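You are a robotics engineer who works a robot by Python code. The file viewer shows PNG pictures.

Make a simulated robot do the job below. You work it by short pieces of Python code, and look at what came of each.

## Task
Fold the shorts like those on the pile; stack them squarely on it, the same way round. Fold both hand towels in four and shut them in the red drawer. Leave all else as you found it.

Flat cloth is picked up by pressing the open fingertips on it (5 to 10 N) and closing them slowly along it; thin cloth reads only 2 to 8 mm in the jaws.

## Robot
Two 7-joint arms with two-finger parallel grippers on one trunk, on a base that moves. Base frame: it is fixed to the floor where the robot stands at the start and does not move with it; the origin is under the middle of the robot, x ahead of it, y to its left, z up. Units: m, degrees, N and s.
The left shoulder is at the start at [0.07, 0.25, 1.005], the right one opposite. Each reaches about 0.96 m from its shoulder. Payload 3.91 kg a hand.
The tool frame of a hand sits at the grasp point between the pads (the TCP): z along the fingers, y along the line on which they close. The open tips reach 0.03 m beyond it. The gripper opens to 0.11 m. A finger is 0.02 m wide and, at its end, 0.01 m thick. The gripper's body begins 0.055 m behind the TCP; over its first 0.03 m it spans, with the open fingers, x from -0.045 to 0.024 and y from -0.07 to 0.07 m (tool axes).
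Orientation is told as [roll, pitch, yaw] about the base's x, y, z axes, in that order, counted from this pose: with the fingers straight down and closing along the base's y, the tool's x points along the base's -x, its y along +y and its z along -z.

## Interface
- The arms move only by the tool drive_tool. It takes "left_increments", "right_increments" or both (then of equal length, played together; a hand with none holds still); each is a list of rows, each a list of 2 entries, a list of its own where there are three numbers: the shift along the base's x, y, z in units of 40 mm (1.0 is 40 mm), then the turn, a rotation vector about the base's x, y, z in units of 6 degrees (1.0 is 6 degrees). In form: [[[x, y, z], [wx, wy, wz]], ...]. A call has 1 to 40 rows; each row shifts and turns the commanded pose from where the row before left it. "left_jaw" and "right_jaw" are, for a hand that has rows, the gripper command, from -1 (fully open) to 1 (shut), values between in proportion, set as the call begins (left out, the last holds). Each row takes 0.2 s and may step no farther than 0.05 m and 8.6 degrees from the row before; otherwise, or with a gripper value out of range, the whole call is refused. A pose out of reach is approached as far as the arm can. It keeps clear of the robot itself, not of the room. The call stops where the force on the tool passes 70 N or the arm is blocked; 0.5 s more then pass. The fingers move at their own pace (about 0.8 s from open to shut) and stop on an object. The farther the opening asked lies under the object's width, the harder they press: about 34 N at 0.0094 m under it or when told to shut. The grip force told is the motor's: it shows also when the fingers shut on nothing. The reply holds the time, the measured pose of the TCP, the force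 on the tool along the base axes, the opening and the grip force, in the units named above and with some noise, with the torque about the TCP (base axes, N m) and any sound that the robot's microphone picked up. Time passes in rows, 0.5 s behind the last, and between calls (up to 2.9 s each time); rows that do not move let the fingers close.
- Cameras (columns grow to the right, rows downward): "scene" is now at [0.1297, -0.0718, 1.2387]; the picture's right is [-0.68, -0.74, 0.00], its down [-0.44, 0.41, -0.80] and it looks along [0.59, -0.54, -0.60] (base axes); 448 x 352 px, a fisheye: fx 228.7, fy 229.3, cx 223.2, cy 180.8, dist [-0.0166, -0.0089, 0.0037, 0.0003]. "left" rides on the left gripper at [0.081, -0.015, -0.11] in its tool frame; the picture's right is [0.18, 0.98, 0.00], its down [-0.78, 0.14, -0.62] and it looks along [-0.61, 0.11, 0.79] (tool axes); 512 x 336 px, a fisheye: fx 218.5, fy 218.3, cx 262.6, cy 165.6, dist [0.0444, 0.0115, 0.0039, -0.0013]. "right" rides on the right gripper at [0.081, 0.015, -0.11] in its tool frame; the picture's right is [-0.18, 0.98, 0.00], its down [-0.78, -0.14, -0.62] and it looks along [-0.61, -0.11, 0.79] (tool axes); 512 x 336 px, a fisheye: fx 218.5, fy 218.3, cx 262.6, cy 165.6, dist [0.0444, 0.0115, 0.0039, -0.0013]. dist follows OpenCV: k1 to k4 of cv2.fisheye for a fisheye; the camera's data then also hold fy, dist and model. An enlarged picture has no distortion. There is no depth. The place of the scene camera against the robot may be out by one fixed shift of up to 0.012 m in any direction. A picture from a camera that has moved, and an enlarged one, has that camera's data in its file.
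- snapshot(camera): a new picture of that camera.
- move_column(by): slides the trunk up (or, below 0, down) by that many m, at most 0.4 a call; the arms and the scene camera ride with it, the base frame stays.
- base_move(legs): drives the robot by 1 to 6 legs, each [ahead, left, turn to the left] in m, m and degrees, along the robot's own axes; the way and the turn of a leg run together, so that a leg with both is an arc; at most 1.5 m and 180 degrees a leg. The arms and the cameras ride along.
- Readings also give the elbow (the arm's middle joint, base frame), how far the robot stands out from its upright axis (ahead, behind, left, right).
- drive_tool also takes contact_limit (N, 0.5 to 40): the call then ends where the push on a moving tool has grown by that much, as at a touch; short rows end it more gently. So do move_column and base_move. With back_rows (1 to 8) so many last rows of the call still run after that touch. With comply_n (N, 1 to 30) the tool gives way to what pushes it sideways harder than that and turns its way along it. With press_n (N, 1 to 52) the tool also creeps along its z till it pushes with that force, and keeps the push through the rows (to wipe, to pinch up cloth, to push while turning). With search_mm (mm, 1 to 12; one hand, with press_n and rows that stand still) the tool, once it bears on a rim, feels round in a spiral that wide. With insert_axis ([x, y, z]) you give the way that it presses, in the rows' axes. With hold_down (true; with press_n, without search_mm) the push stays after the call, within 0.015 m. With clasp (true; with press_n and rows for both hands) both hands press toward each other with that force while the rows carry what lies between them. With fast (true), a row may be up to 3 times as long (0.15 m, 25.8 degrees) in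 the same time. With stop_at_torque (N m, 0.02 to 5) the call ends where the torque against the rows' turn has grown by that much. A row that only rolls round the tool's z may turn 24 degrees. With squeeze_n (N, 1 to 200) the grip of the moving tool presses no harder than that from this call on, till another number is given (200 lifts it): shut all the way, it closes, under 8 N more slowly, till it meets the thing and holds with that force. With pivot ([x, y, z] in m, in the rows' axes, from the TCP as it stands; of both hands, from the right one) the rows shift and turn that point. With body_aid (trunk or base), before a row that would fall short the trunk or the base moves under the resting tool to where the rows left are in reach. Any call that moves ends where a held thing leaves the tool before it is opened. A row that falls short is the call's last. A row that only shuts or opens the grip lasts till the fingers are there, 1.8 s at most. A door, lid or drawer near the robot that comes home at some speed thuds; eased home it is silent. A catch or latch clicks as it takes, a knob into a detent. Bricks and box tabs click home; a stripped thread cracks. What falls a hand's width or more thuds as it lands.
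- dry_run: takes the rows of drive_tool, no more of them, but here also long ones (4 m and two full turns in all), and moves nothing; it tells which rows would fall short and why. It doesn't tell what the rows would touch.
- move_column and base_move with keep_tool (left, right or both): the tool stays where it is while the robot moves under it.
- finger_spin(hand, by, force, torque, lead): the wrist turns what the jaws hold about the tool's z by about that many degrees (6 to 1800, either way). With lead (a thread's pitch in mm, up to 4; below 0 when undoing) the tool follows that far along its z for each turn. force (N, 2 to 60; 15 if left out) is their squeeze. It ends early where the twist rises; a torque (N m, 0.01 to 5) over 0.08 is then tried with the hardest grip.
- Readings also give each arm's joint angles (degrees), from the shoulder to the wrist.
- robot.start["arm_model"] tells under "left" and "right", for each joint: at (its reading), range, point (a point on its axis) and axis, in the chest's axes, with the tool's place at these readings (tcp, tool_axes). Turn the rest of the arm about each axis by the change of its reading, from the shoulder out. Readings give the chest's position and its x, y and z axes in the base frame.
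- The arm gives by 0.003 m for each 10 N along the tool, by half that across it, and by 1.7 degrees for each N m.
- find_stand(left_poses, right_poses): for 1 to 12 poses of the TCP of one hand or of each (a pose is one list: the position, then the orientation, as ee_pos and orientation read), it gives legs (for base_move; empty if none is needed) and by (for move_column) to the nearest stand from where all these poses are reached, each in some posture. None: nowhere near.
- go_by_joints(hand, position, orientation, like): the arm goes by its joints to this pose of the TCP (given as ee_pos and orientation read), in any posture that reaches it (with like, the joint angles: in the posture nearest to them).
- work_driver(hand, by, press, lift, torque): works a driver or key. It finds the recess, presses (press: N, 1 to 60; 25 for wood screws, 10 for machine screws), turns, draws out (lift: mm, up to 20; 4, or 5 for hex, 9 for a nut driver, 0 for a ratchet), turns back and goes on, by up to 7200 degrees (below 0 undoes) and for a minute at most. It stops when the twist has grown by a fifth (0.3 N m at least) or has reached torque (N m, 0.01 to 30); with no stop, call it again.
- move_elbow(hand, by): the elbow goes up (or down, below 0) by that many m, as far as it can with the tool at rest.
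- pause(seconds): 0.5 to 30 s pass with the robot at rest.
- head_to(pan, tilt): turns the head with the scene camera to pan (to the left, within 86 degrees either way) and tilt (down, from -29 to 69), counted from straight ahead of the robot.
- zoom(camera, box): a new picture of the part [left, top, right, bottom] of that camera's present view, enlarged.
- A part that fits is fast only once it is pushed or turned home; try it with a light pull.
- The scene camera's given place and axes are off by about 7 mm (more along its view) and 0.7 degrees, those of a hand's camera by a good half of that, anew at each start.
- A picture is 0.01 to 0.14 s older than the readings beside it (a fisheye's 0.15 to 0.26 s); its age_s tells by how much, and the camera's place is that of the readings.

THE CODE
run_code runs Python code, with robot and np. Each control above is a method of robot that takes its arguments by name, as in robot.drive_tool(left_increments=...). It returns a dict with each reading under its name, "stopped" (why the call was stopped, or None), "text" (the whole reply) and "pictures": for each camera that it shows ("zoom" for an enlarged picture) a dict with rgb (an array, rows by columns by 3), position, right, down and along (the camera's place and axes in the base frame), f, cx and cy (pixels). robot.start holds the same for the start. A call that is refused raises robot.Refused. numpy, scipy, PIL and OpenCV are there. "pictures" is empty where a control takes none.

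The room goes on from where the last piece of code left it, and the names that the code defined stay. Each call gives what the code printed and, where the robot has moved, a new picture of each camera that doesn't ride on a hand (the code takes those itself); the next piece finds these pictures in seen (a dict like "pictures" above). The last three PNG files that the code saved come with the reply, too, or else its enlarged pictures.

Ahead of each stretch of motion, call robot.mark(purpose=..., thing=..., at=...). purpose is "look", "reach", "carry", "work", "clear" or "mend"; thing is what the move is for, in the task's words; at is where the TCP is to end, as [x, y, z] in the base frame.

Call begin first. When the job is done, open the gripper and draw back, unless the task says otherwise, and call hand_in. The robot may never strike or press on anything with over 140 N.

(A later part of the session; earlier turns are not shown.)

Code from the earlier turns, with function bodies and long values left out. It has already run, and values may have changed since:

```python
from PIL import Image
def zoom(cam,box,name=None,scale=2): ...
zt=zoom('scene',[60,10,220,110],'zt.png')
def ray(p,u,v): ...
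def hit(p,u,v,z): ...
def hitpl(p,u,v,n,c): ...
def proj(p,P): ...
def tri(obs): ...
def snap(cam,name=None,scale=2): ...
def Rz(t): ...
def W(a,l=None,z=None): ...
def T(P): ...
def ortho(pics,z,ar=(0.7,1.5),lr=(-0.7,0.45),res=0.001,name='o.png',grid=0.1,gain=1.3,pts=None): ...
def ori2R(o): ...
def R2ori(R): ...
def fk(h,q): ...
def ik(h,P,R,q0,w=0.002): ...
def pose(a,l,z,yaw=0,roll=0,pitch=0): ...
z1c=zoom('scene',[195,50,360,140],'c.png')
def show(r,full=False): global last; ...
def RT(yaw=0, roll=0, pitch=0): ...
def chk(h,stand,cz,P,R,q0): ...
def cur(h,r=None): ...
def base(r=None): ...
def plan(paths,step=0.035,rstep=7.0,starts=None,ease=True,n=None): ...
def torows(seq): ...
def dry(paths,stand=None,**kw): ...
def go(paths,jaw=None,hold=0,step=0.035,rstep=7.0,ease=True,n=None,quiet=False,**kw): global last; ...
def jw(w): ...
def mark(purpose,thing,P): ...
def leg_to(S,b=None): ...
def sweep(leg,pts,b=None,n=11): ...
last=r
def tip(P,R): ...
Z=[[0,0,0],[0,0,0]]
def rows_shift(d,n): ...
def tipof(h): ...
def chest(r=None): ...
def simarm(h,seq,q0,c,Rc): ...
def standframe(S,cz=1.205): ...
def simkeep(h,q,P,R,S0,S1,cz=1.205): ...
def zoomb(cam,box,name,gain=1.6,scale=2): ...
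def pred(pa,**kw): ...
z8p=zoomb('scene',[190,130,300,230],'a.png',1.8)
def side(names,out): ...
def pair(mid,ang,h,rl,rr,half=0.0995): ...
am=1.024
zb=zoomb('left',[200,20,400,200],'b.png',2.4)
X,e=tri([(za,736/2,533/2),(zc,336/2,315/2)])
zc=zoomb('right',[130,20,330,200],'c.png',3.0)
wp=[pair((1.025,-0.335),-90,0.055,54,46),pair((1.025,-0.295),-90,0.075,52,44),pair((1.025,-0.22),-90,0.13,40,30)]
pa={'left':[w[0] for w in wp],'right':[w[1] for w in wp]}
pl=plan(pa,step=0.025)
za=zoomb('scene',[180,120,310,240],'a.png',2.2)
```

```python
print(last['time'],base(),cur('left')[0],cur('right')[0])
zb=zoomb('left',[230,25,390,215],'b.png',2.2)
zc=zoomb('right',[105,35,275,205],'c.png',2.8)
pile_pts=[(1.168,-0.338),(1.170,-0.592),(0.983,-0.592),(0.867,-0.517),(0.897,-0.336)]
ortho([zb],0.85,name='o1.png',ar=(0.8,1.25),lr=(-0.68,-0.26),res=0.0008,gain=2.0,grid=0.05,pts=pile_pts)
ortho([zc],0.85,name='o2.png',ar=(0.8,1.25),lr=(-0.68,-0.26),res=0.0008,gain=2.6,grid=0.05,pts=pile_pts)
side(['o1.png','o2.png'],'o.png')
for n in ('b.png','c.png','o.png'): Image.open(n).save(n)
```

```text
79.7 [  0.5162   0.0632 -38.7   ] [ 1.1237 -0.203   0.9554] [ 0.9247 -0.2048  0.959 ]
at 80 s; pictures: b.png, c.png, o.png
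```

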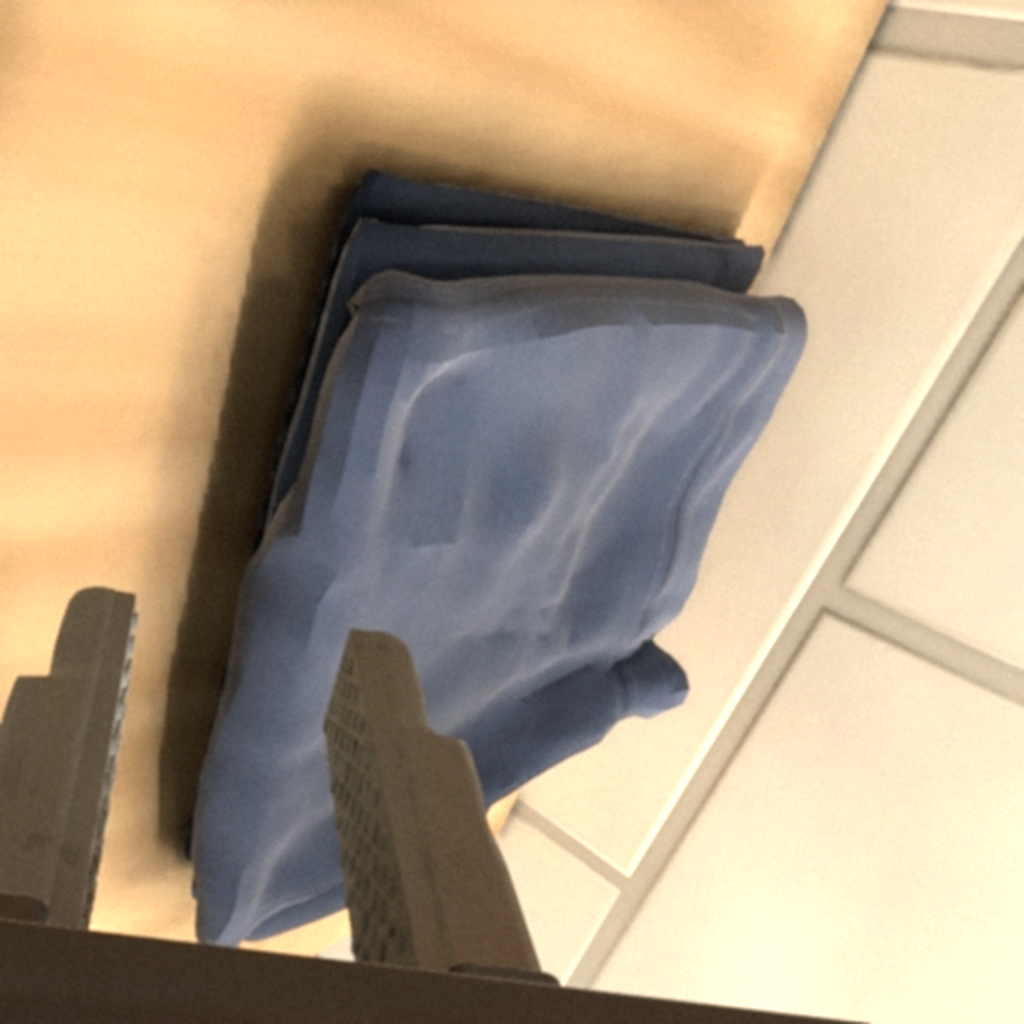

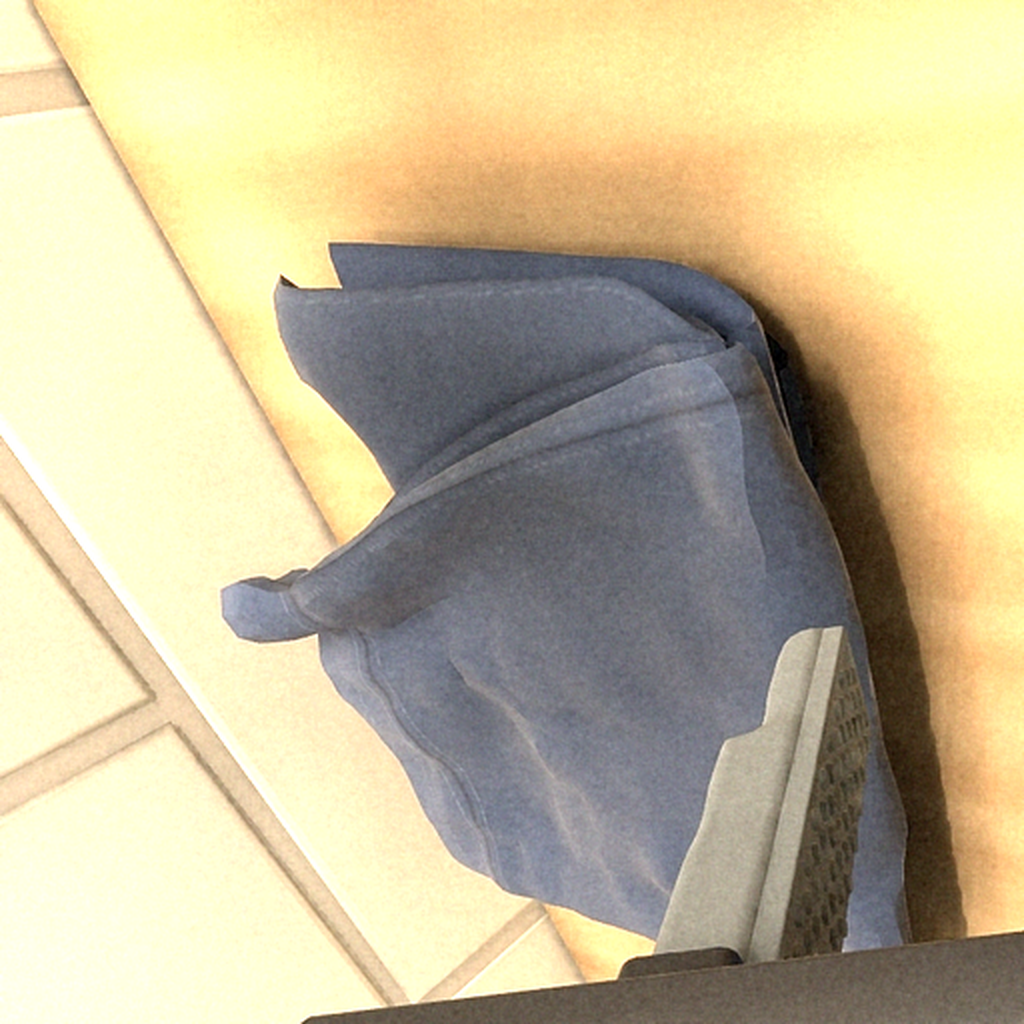

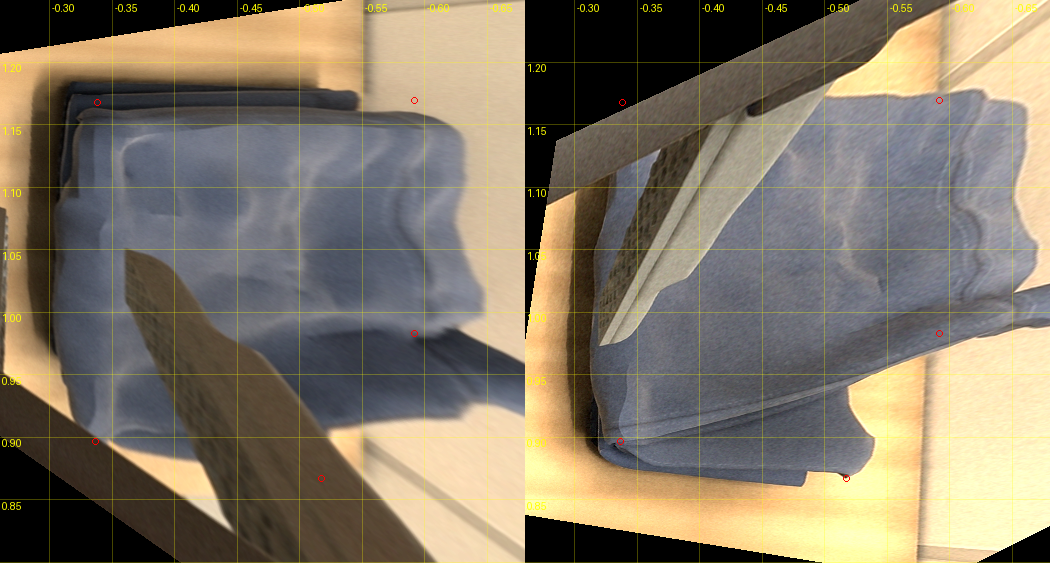

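```python
zo=zoomb('scene',[88,20,200,135],'a.png',2.0)
zg=zoomb('scene',[0,60,100,190],'b.png',2.4)
im=np.clip(z1c['rgb'].astype(float)*1.8,0,255).astype(np.uint8); Image.fromarray(im).crop((20,160,400,340)).resize((1520,720),Image.LANCZOS).save('c.png')
for n,(a,b) in dict(g_back=((578,657),(323,597)),g_front=((579,692),(313,632)),gL=((344,700),(97,613)),oL=((650,679),(391,630)),oR=((838,670),(625,647)),gTR=((533,437),(352,389)),oTL=((613,438),(437,392)),railmid=((535,456),(352,406))).items():
    X,e=tri([(zt,a[0]/2,a[1]/2),(z1c,b[0]/2,b[1]/2)]); print(n,T(X),e)
```

```text
g_back [ 1.3295 -0.0172  1.053 ] [0.0004, 0.0004]
g_front [ 1.3161 -0.0087  1.0132] [0.0012, 0.0012]
gL [1.306  0.2604 1.0264] [0.0005, 0.0005]
oL [ 1.3104 -0.1023  1.0234] [0.0002, 0.0002]
oR [ 1.3169 -0.3751  1.0156] [0.0011, 0.0011]
gTR [ 1.3238 -0.0235  1.2809] [0.0015, 0.0015]
oTL [ 1.3144 -0.1112  1.281 ] [0.0011, 0.0011]
railmid [ 1.3212 -0.0232  1.2642] [0.0009, 0.0009]
at 80 s; pictures: a.png, b.png, c.png
```

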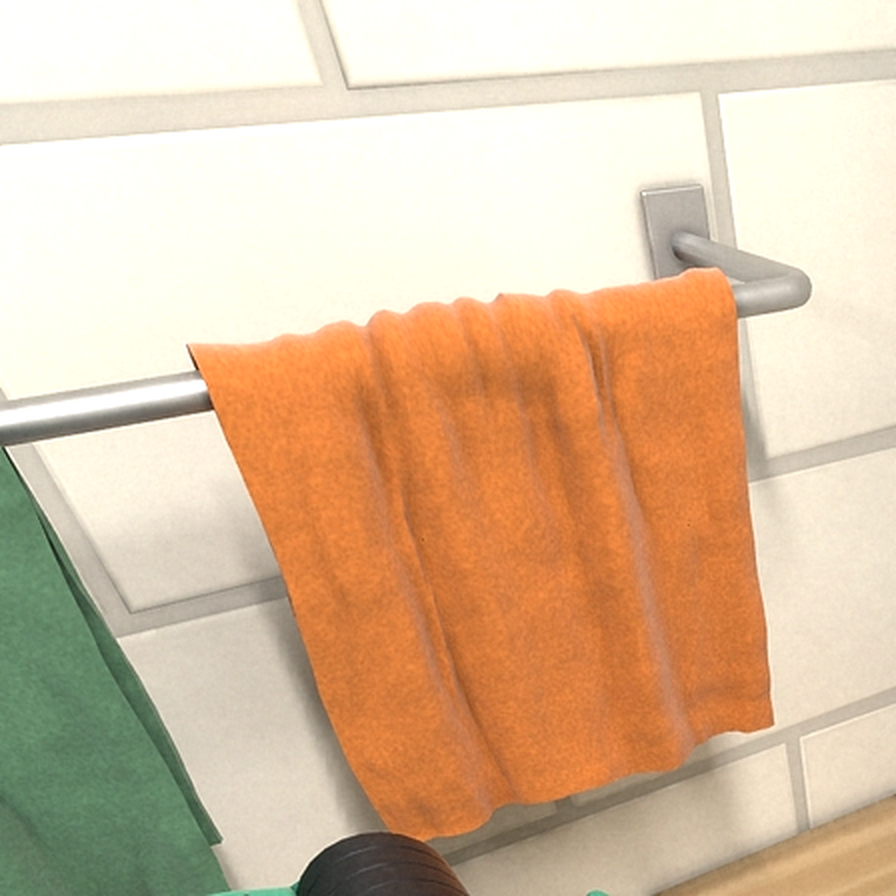

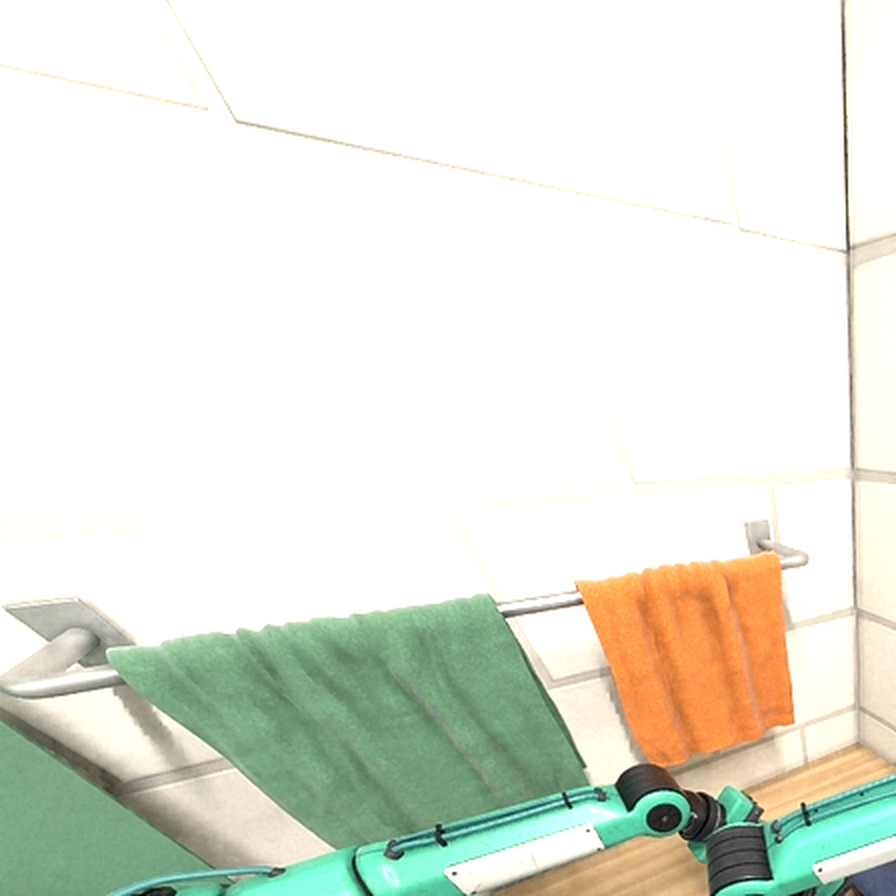

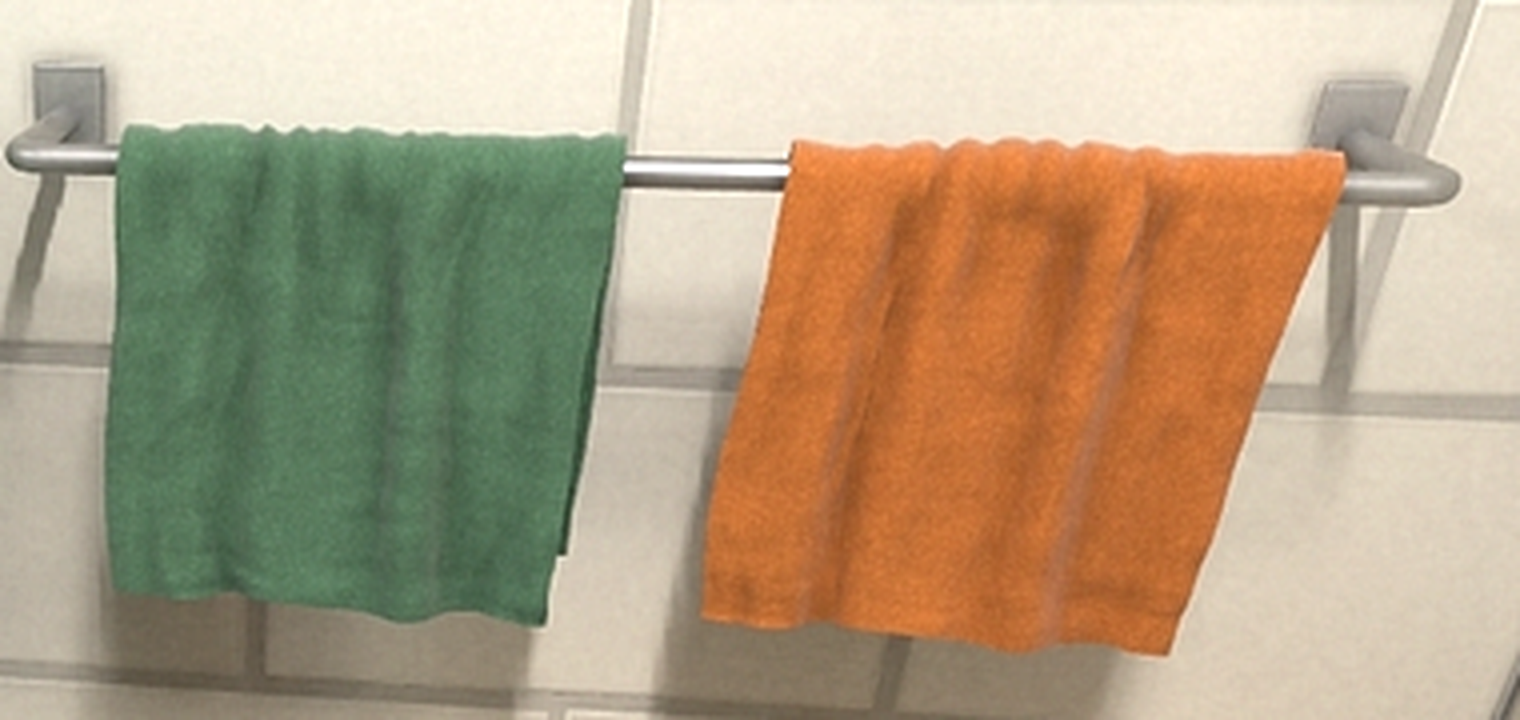

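```python
RA,RZ=1.317,1.266
PIT=-82
def Lr(p): return RT(-90,0,p)
def Rr_(p): return RT(90,0,p)
def two(a,lc,z,p,half=0.108): return tip((a,lc+half,z),Lr(p)),tip((a,lc-half,z),Rr_(p))
def mk(wp): return {'left':[w[0] for w in wp],'right':[w[1] for w in wp]}
lc=-0.248
w0=(tip((1.16,-0.17,1.10),RT(-130,-15,-35)),tip((1.06,-0.33,1.12),RT(45,-10,-40)))
wp=[w0,two(RA-0.07,lc,RZ+0.01,PIT),two(RA+0.025,lc,RZ-0.003,PIT),two(RA-0.04,lc,RZ+0.01,PIT),two(1.21,lc,1.50,-75,0.12),two(1.19,-0.14,1.30,-60,0.12),two(1.2,-0.13,1.05,-45,0.12),two(0.98,-0.13,0.83,-45,0.12)]
for k in (2,3,5,7,8): pred(mk(wp[:k]),step=0.045,ease=False)
d=dry(mk(wp[:5])); d=dry(mk(wp))
```

```text
left err 0.000 elbow min [1.118 0.214 1.127] max [1.131 0.292 1.257] end [1.128 0.214 1.257] wrist end [ 1.029 -0.14   1.307] q [ 100.   40.  -86.  110.   16. -109.   -5.]
right err 0.000 elbow min [ 0.621 -0.507  1.226] max [ 0.74  -0.414  1.309] end [ 0.676 -0.468  1.297] wrist end [ 1.029 -0.356  1.307] q [104.  13. -96.  73.  37. -22. -22.]
left err 0.000 elbow min [1.118 0.216 1.127] max [1.131 0.292 1.26 ] end [1.13  0.228 1.247] wrist end [ 1.124 -0.14   1.294] q [ 98.  42. -88.  97.  14. -95.  -6.]
right err 0.000 elbow min [ 0.621 -0.508  1.226] max [ 0.755 -0.359  1.324] end [ 0.755 -0.359  1.324] wrist end [ 1.124 -0.356  1.293] q [ 109.   -7. -121.   42.   62.   -3.  -24.]
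left err 0.000 elbow min [1.085 0.191 1.127] max [1.131 0.292 1.39 ] end [1.085 0.191 1.39 ] wrist end [ 0.998 -0.128  1.557] q [ 122.   33.  -79.   93.   37. -113.  -22.]
right err 0.000 elbow min [ 0.621 -0.508  1.226] max [ 0.751 -0.37   1.419] end [ 0.657 -0.416  1.419] wrist end [ 0.998 -0.368  1.557] q [123.   9. -92.  54.  98. -37. -73.]
left err 0.000 elbow min [1.082 0.186 1.127] max [1.131 0.354 1.397] end [1.107 0.354 1.23 ] wrist end [ 1.045 -0.01   1.206] q [ 98.  61. -99. 126.  48. -96.  12.]
right err 0.000 elbow min [ 0.621 -0.507  1.226] max [ 0.755 -0.361  1.429] end [ 0.727 -0.403  1.321] wrist end [ 1.044 -0.25   1.206] q [ 108.    1. -116.   77.   78.  -35.  -38.]
left err 0.000 elbow min [1.082 0.186 1.096] max [1.131 0.354 1.397] end [1.116 0.19  1.096] wrist end [ 0.825 -0.01   0.986] q [  73.   35. -120.  136.   27. -113.   56.]
right err 0.000 elbow min [ 0.621 -0.512  1.161] max [ 0.755 -0.361  1.43 ] end [ 0.63  -0.512  1.161] wrist end [ 0.824 -0.25   0.986] q [  85.   22. -120.  112.   19.  -48.   -2.]
dry 32 rows: every row is in reach
dry 57 rows: every row is in reach
at 80 s; pictures: scene
```

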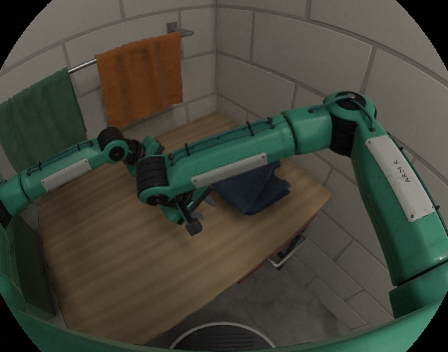

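```python
pa=mk([w0,two(RA-0.06,lc,RZ+0.008,PIT)])
mark('reach','the orange hand towel',pa['right'][-1][0])
r=go(pa,jaw={'left':jw(0.09),'right':jw(0.09)},step=0.042,rstep=7.5)
pl15=snap('left','l.png'); pr15=snap('right','r.png'); p15=snap('scene'); z15=zoomb('scene',[180,120,310,240],'a.png',2.2)
```

```text
t 84.4 stopped None
left T [ 1.2277 -0.1403  1.2785] oriT [ 81.8   0.1 -90.1] F [ 0.1 -0.1  0. ] w 0.0893 g 0.1 elb [1.125 0.22  1.261] q [100.1, 41.3, -86.7, 109.2, 16.7, -107.8, -4.7]
right T [ 1.2275 -0.3559  1.2782] oriT [-82.1   0.   89.9] F [ 0.2  0.2 -0.2] w 0.0905 g 0.1 elb [ 0.681 -0.463  1.291] q [102.9, 11.7, -95.0, 70.9, 38.2, -22.5, -24.6]
base [0.5163 0.0631] -38.7 chest z 1.204 out [0.85, 0.29, 0.57, 0.38]
["left joints allow a turn about the tool's z of: [200.0, -250.0]", "right joints allow a turn about the tool's z of: [240.0, -270.0]"]
at 84 s; pictures: scene, l.png, r.png, a.png
```

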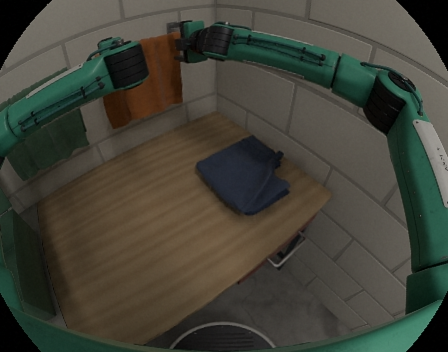

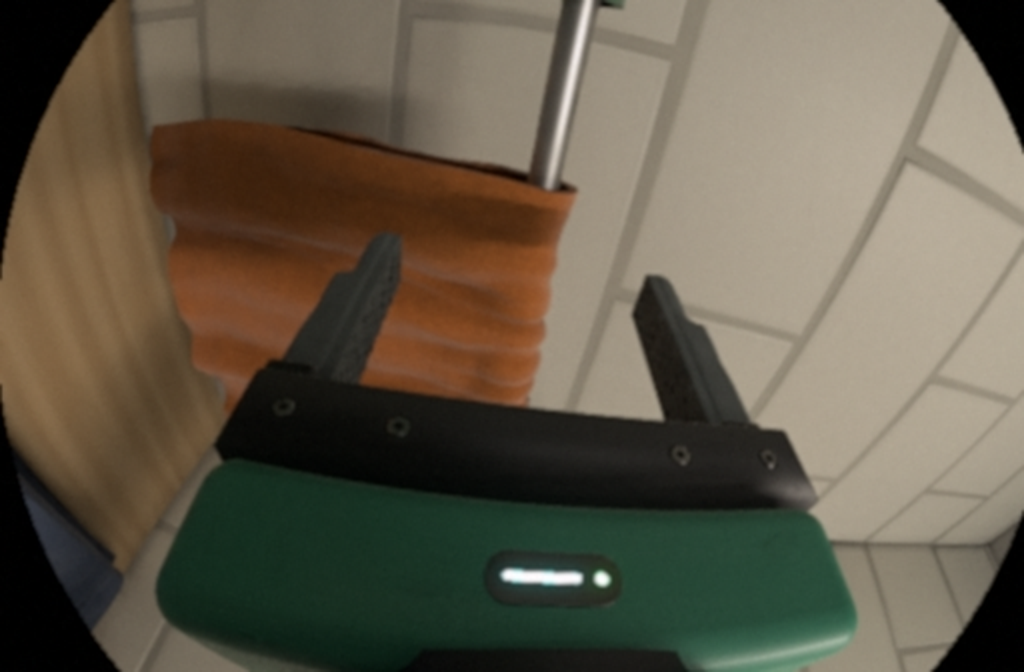

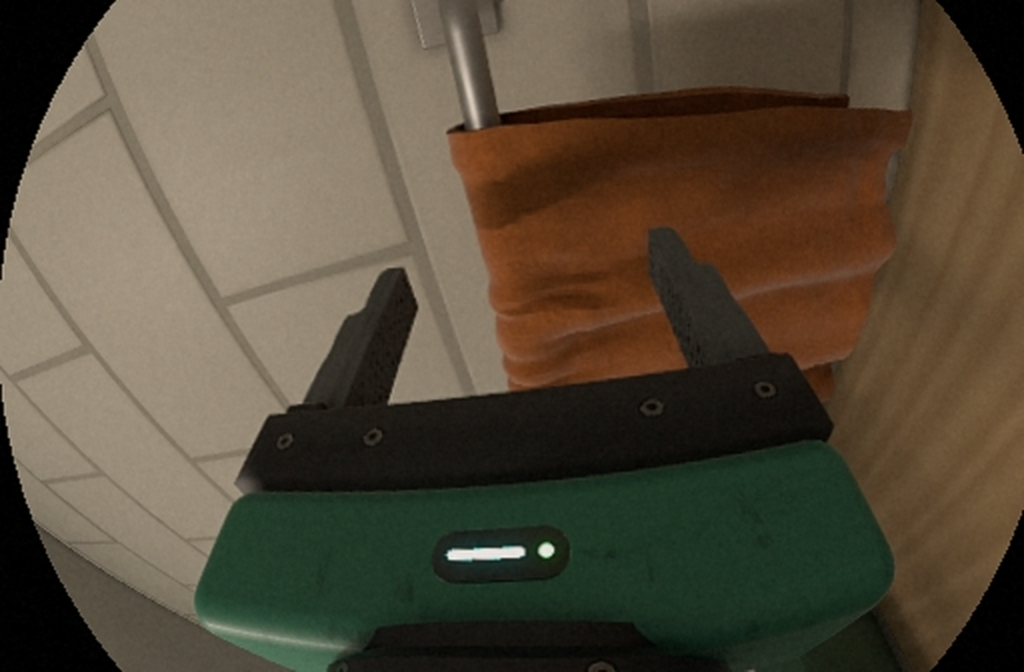

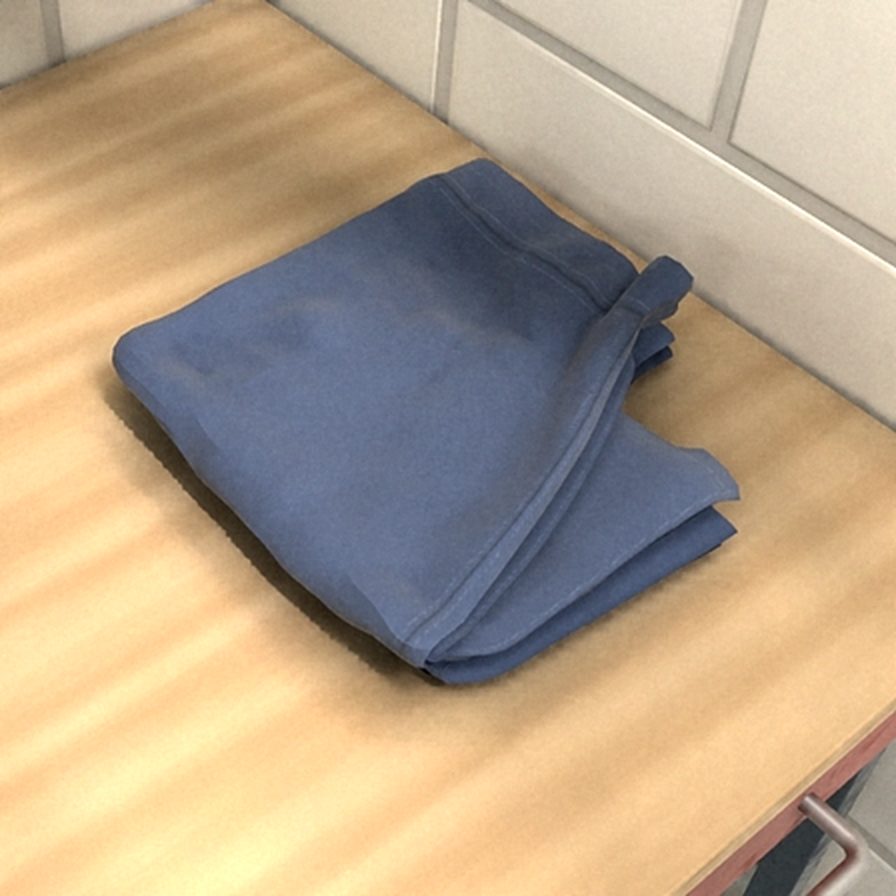

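```python
print('TL',[ (T(X),e) for X,e in [tri([(pl15,577/2,189/2),(zo,190/2,346/2)]),tri([(pl15,577/2,189/2),(z1c,437/2,392/2)])]])
print('TR',[ (T(X),e) for X,e in [tri([(pr15,447/2,131/2),(zo,722/2,269/2)]),tri([(pr15,447/2,131/2),(z1c,711/2,397/2)])]])
print('BR',[ (T(X),e) for X,e in [tri([(pr15,910/2,112/2),(zo,774/2,724/2)])]])
na=W(1,0,0)
for A in (1.31,1.32,1.33):
    print(A,'L rail',T(hitpl(pl15,545/2,183/2,na,A)),T(hitpl(pl15,579/2,10/2,na,A)),'w',T(hitpl(pl15,530/2,176/2,na,A))[2]-T(hitpl(pl15,561/2,183/2,na,A))[2],
      'R rail',T(hitpl(pr15,482/2,125/2,na,A)),T(hitpl(pr15,466/2,50/2,na,A)))
print('front end',T(hitpl(pr15,910/2,112/2,na,1.315)),'back end',T(hitpl(pr15,849/2,95/2,na,1.33)),'L front end',T(hitpl(pl15,153/2,128/2,na,1.315)))
print('edges',T(hitpl(pl15,545/2,190/2,na,1.31)),T(hitpl(pr15,482/2,131/2,na,1.31)))
```

```text
TL [(array([ 1.2888, -0.1133,  1.2889]), [0.0024, 0.0024]), (array([ 1.2579, -0.1042,  1.2873]), [0.0016, 0.0016])]
TR [(array([ 1.3279, -0.3988,  1.2868]), [0.0066, 0.0066]), (array([ 1.3435, -0.3954,  1.286 ]), [0.0087, 0.0087])]
BR [(array([ 1.3197, -0.3832,  1.0101]), [0.0001, 0.0001])]
1.31 L rail [ 1.31   -0.1227  1.2733] [ 1.31   -0.0455  1.272 ] w -0.014482889875695015 R rail [ 1.31   -0.4032  1.2765] [ 1.31   -0.4361  1.2761]
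1.32 L rail [ 1.32   -0.126   1.2729] [ 1.32   -0.0448  1.2716] w -0.015227328832081222 R rail [ 1.32   -0.4014  1.2764] [ 1.32  -0.436  1.276]
1.33 L rail [ 1.33   -0.1292  1.2726] [ 1.33   -0.0441  1.2711] w -0.015971767788467428 R rail [ 1.33   -0.3997  1.2764] [ 1.33   -0.436   1.2759]
front end [ 1.315  -0.3845  1.0161] back end [ 1.33   -0.3924  1.0583] L front end [ 1.315  -0.1229  1.0259]
edges [ 1.31   -0.1261  1.274 ] [ 1.31   -0.4006  1.2771]
at 84 s; pictures: none, as the robot has not moved
```

```python
RA=1.325
pa={'left':[tip((RA-0.025,-0.154,1.273+0.003),Lr(PIT)),tip((RA+0.024,-0.154,1.273-0.0035),Lr(PIT))],
    'right':[tip((RA-0.025,-0.374,1.2765+0.003),Rr_(PIT)),tip((RA+0.024,-0.374,1.2765-0.0035),Rr_(PIT))]}
mark('reach','the orange hand towel',pa['right'][-1][0])
r=go(pa,step=0.02)
pl16=snap('left'); pr16=snap('right')
print('tri L',[(T(X),e) for X,e in [tri([(pl15,577/2,189/2),(pl16,577/2,189/2)])]][:0])
Image.fromarray(np.clip(np.hstack([pl16['rgb'],pr16['rgb']]).astype(float)*1.5,0,255).astype(np.uint8)).resize((1536,504),Image.LANCZOS).save('h.png')
zb=zoomb('left',[170,40,370,220],'b.png',1.8); zc=zoomb('right',[160,30,360,210],'c.png',1.8)
```

```text
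t 86.9 stopped None
left T [ 1.3186 -0.1542  1.2732] oriT [ 81.9  -0.1 -89.9] F [ 0.2 -0.2 -0.1] w 0.0893 g 0.2 elb [1.125 0.215 1.251] q [98.2, 40.9, -87.0, 95.0, 14.3, -94.3, -7.1]
right T [ 1.3184 -0.3756  1.2766] oriT [-81.8  -0.3  90.1] F [0.  0.2 0. ] w 0.0905 g 0.1 elb [ 0.76  -0.324  1.348] q [113.9, -12.2, -142.3, 37.2, 68.8, 6.2, -9.3]
base [0.5163 0.0631] -38.7 chest z 1.2045 out [0.94, 0.29, 0.57, 0.32]
["left joints allow a turn about the tool's z of: [200.0, -250.0]", "right joints allow a turn about the tool's z of: [180.0, -270.0]"]
tri L []
at 88 s; pictures: scene, h.png, b.png, c.png
```

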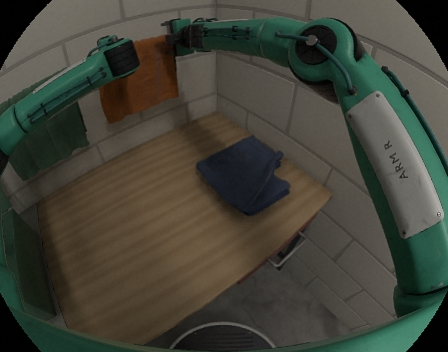

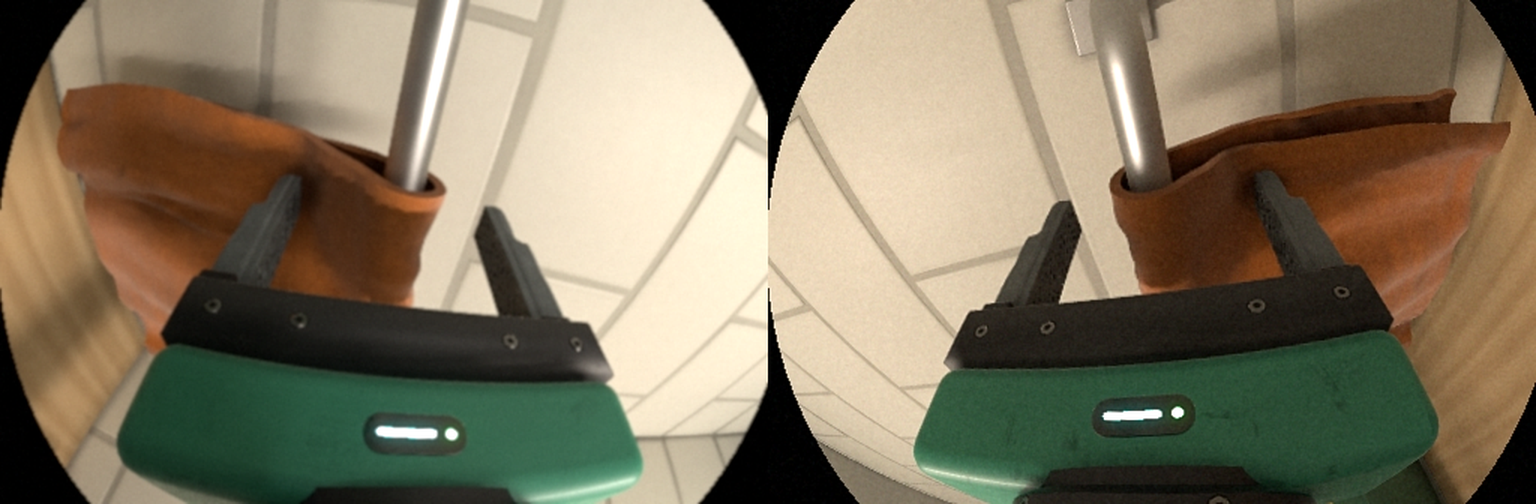

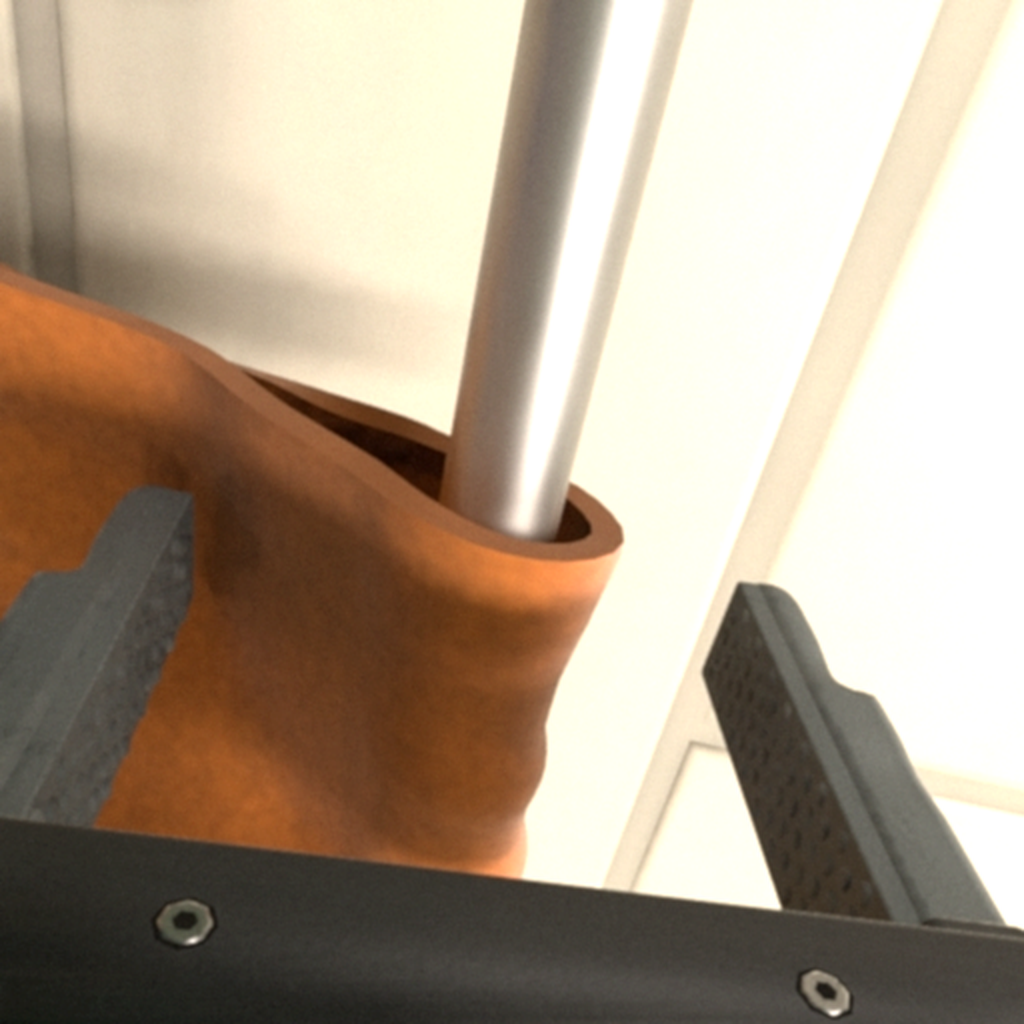

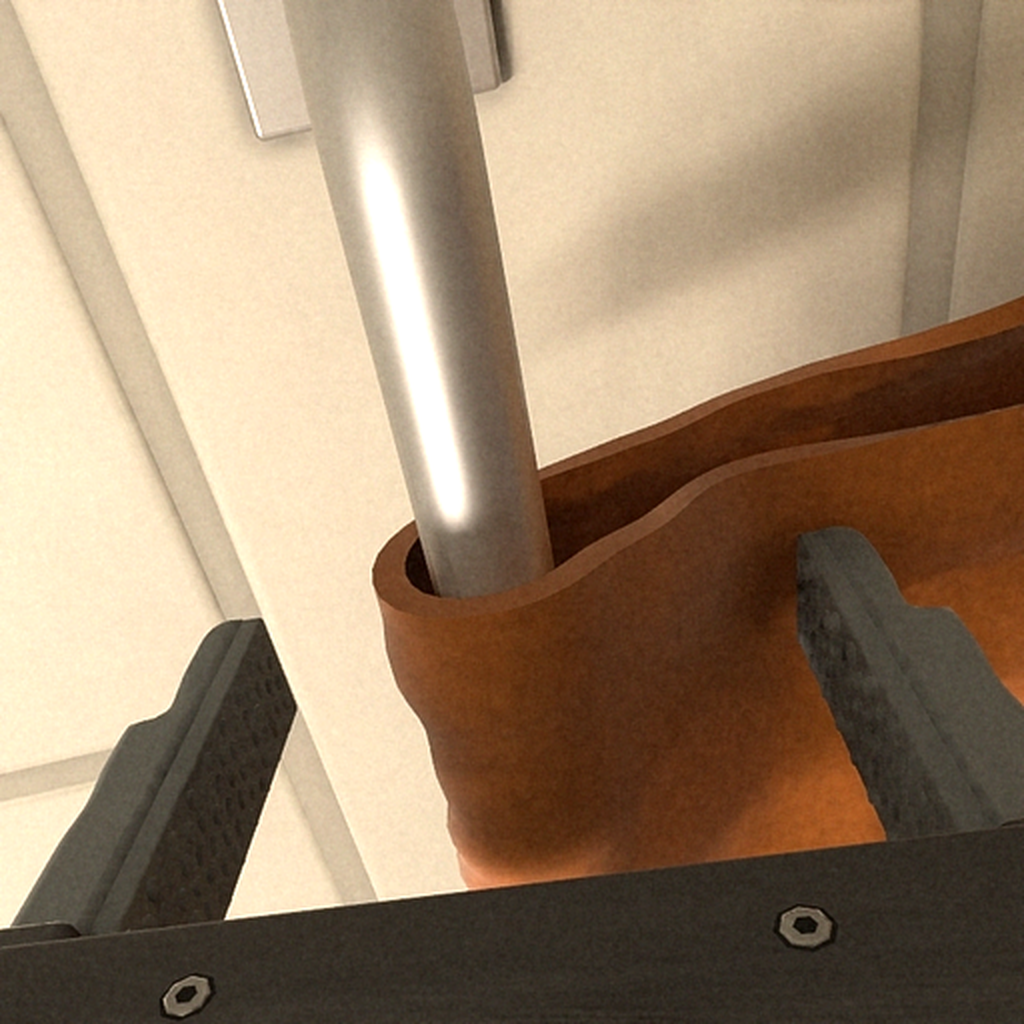

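```python
print('L',[(T(X),e) for X,e in [tri([(pl15,545/2,186/2),(zb,502/2,528/2)]),tri([(pl15,577/2,189/2),(zb,622/2,533/2)])]])
print('R',[(T(X),e) for X,e in [tri([(pr15,482/2,127/2),(zc,495/2,590/2)]),tri([(pr15,447/2,131/2),(zc,374/2,570/2)])]])
def ang(p,a,b): return np.arccos(ray(p,a[0]/2,a[1]/2)@ray(p,b[0]/2,b[1]/2))
print('ang',ang(pl15,(549,70),(582,78)),ang(zb,(500,170),(650,195)),T(pl15['position']),T(zb['position']))
print(tipof('left'),tipof('right'))
```

```text
L [(array([ 1.3054, -0.1226,  1.2739]), [0.0001, 0.0001]), (array([ 1.3115, -0.1226,  1.2882]), [0.0001, 0.0001])]
R [(array([ 1.3147, -0.4015,  1.2761]), [0.0006, 0.0006]), (array([ 1.3318, -0.4003,  1.2925]), [0.0009, 0.0009])]
ang 0.07212096121975482 0.13991995910984784 [ 1.1155 -0.0596  1.2808] [ 1.2063 -0.0737  1.275 ]
[ 1.3483 -0.1541  1.269 ] [ 1.3481 -0.3755  1.2723]
at 88 s; pictures: none, as the robot has not moved
```

```python
mark('work','the orange hand towel',(1.262,-0.375,1.284))
r=show(robot.drive_tool(left_increments=[Z]*8,right_increments=[Z]*8,left_jaw=1,right_jaw=1,squeeze_n=8,comply_n=3))
zb=zoomb('left',[170,40,370,220],'b.png',1.8); zc=zoomb('right',[160,30,360,210],'c.png',1.8)
```

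```text
t 94.2 stopped None
left T [ 1.3192 -0.1535  1.2731] oriT [ 81.8   0.  -90. ] F [-1.4  0.2  0. ] w 0.0215 g 7.0 elb [1.126 0.216 1.25 ] q [98.0, 40.9, -86.6, 95.0, 14.3, -94.3, -7.4]
right T [ 1.3196 -0.3751  1.2768] oriT [-81.7  -0.2  90.3] F [-0.7 -0.2  1.6] w 0.0218 g 6.6 elb [ 0.761 -0.321  1.348] q [114.1, -12.9, -144.2, 36.7, 68.4, 7.1, -7.1]
base [0.5163 0.0631] -38.7 chest z 1.2045 out [0.93, 0.29, 0.57, 0.32]
["left joints allow a turn about the tool's z of: [200.0, -250.0]", "right joints allow a turn about the tool's z of: [180.0, -270.0]"]
at 94 s; pictures: scene, b.png, c.png
```

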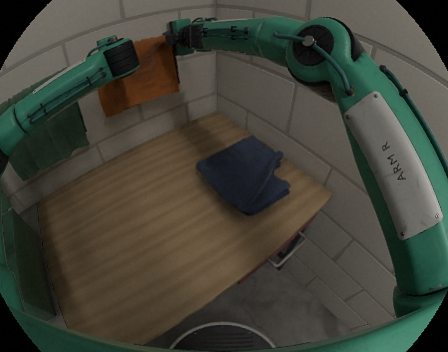

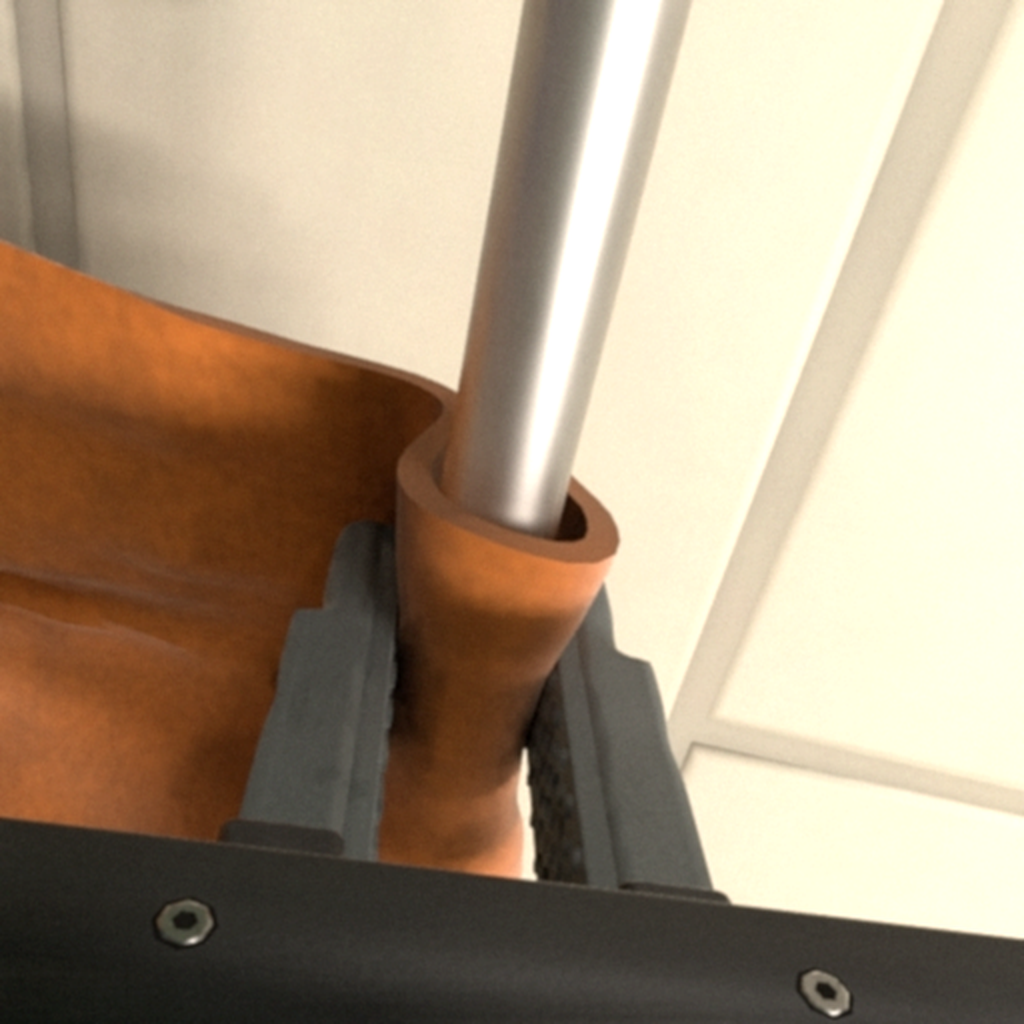

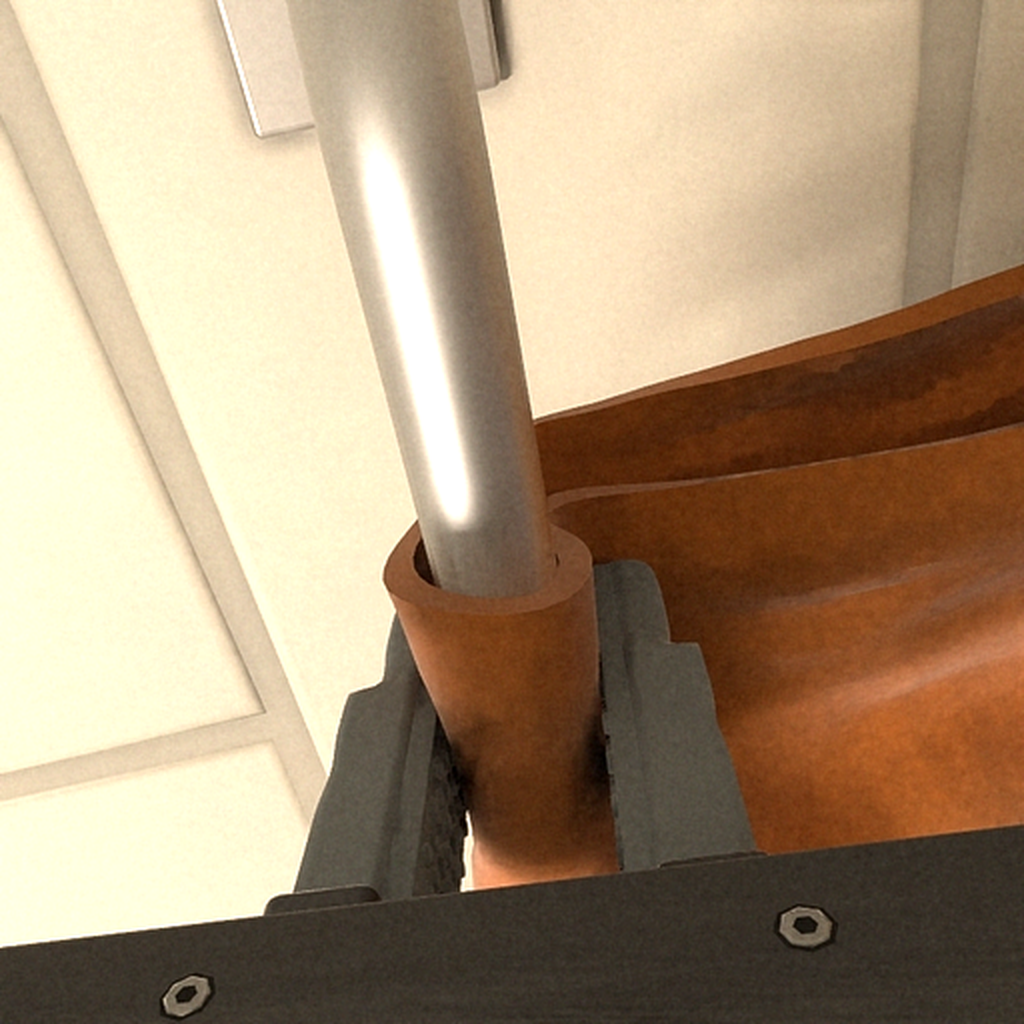

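```python
ax=Lr(PIT)[:,2]
rw=rows_shift(-ax*0.058,12)+[Z]
r=show(robot.drive_tool(left_increments=rw,right_increments=rw))
pl17=snap('left'); pr17=snap('right')
def both(pl,pr,name='h.png',g=1.5): Image.fromarray(np.clip(np.hstack([pl['rgb'],pr['rgb']]).astype(float)*g,0,255).astype(np.uint8)).resize((1536,504),Image.LANCZOS).save(name)
both(pl17,pr17)
zb=zoomb('left',[170,40,370,220],'b.png',1.8); zc=zoomb('right',[160,30,360,210],'c.png',1.8)
```

```text
t 98.0 stopped None
left T [ 1.2617 -0.1542  1.2818] oriT [ 82.   -0.1 -89.8] F [ 0.4 -0.1  0. ] w 0.0062 g 19.8 elb [1.125 0.209 1.255] q [98.9, 40.0, -85.5, 102.7, 15.0, -103.2, -6.6]
right T [ 1.261  -0.3752  1.2847] oriT [-82.1  -0.1  89.9] F [ 0.4  0.  -0.1] w 0.0066 g 10.3 elb [ 0.701 -0.429  1.326] q [108.6, 5.8, -107.1, 59.5, 45.9, -12.6, -21.3]
base [0.5163 0.0631] -38.7 chest z 1.2036 out [0.89, 0.29, 0.57, 0.35]
["left joints allow a turn about the tool's z of: [200.0, -250.0]", "right joints allow a turn about the tool's z of: [280.0, -290.0]"]
at 99 s; pictures: scene, h.png, b.png, c.png
```

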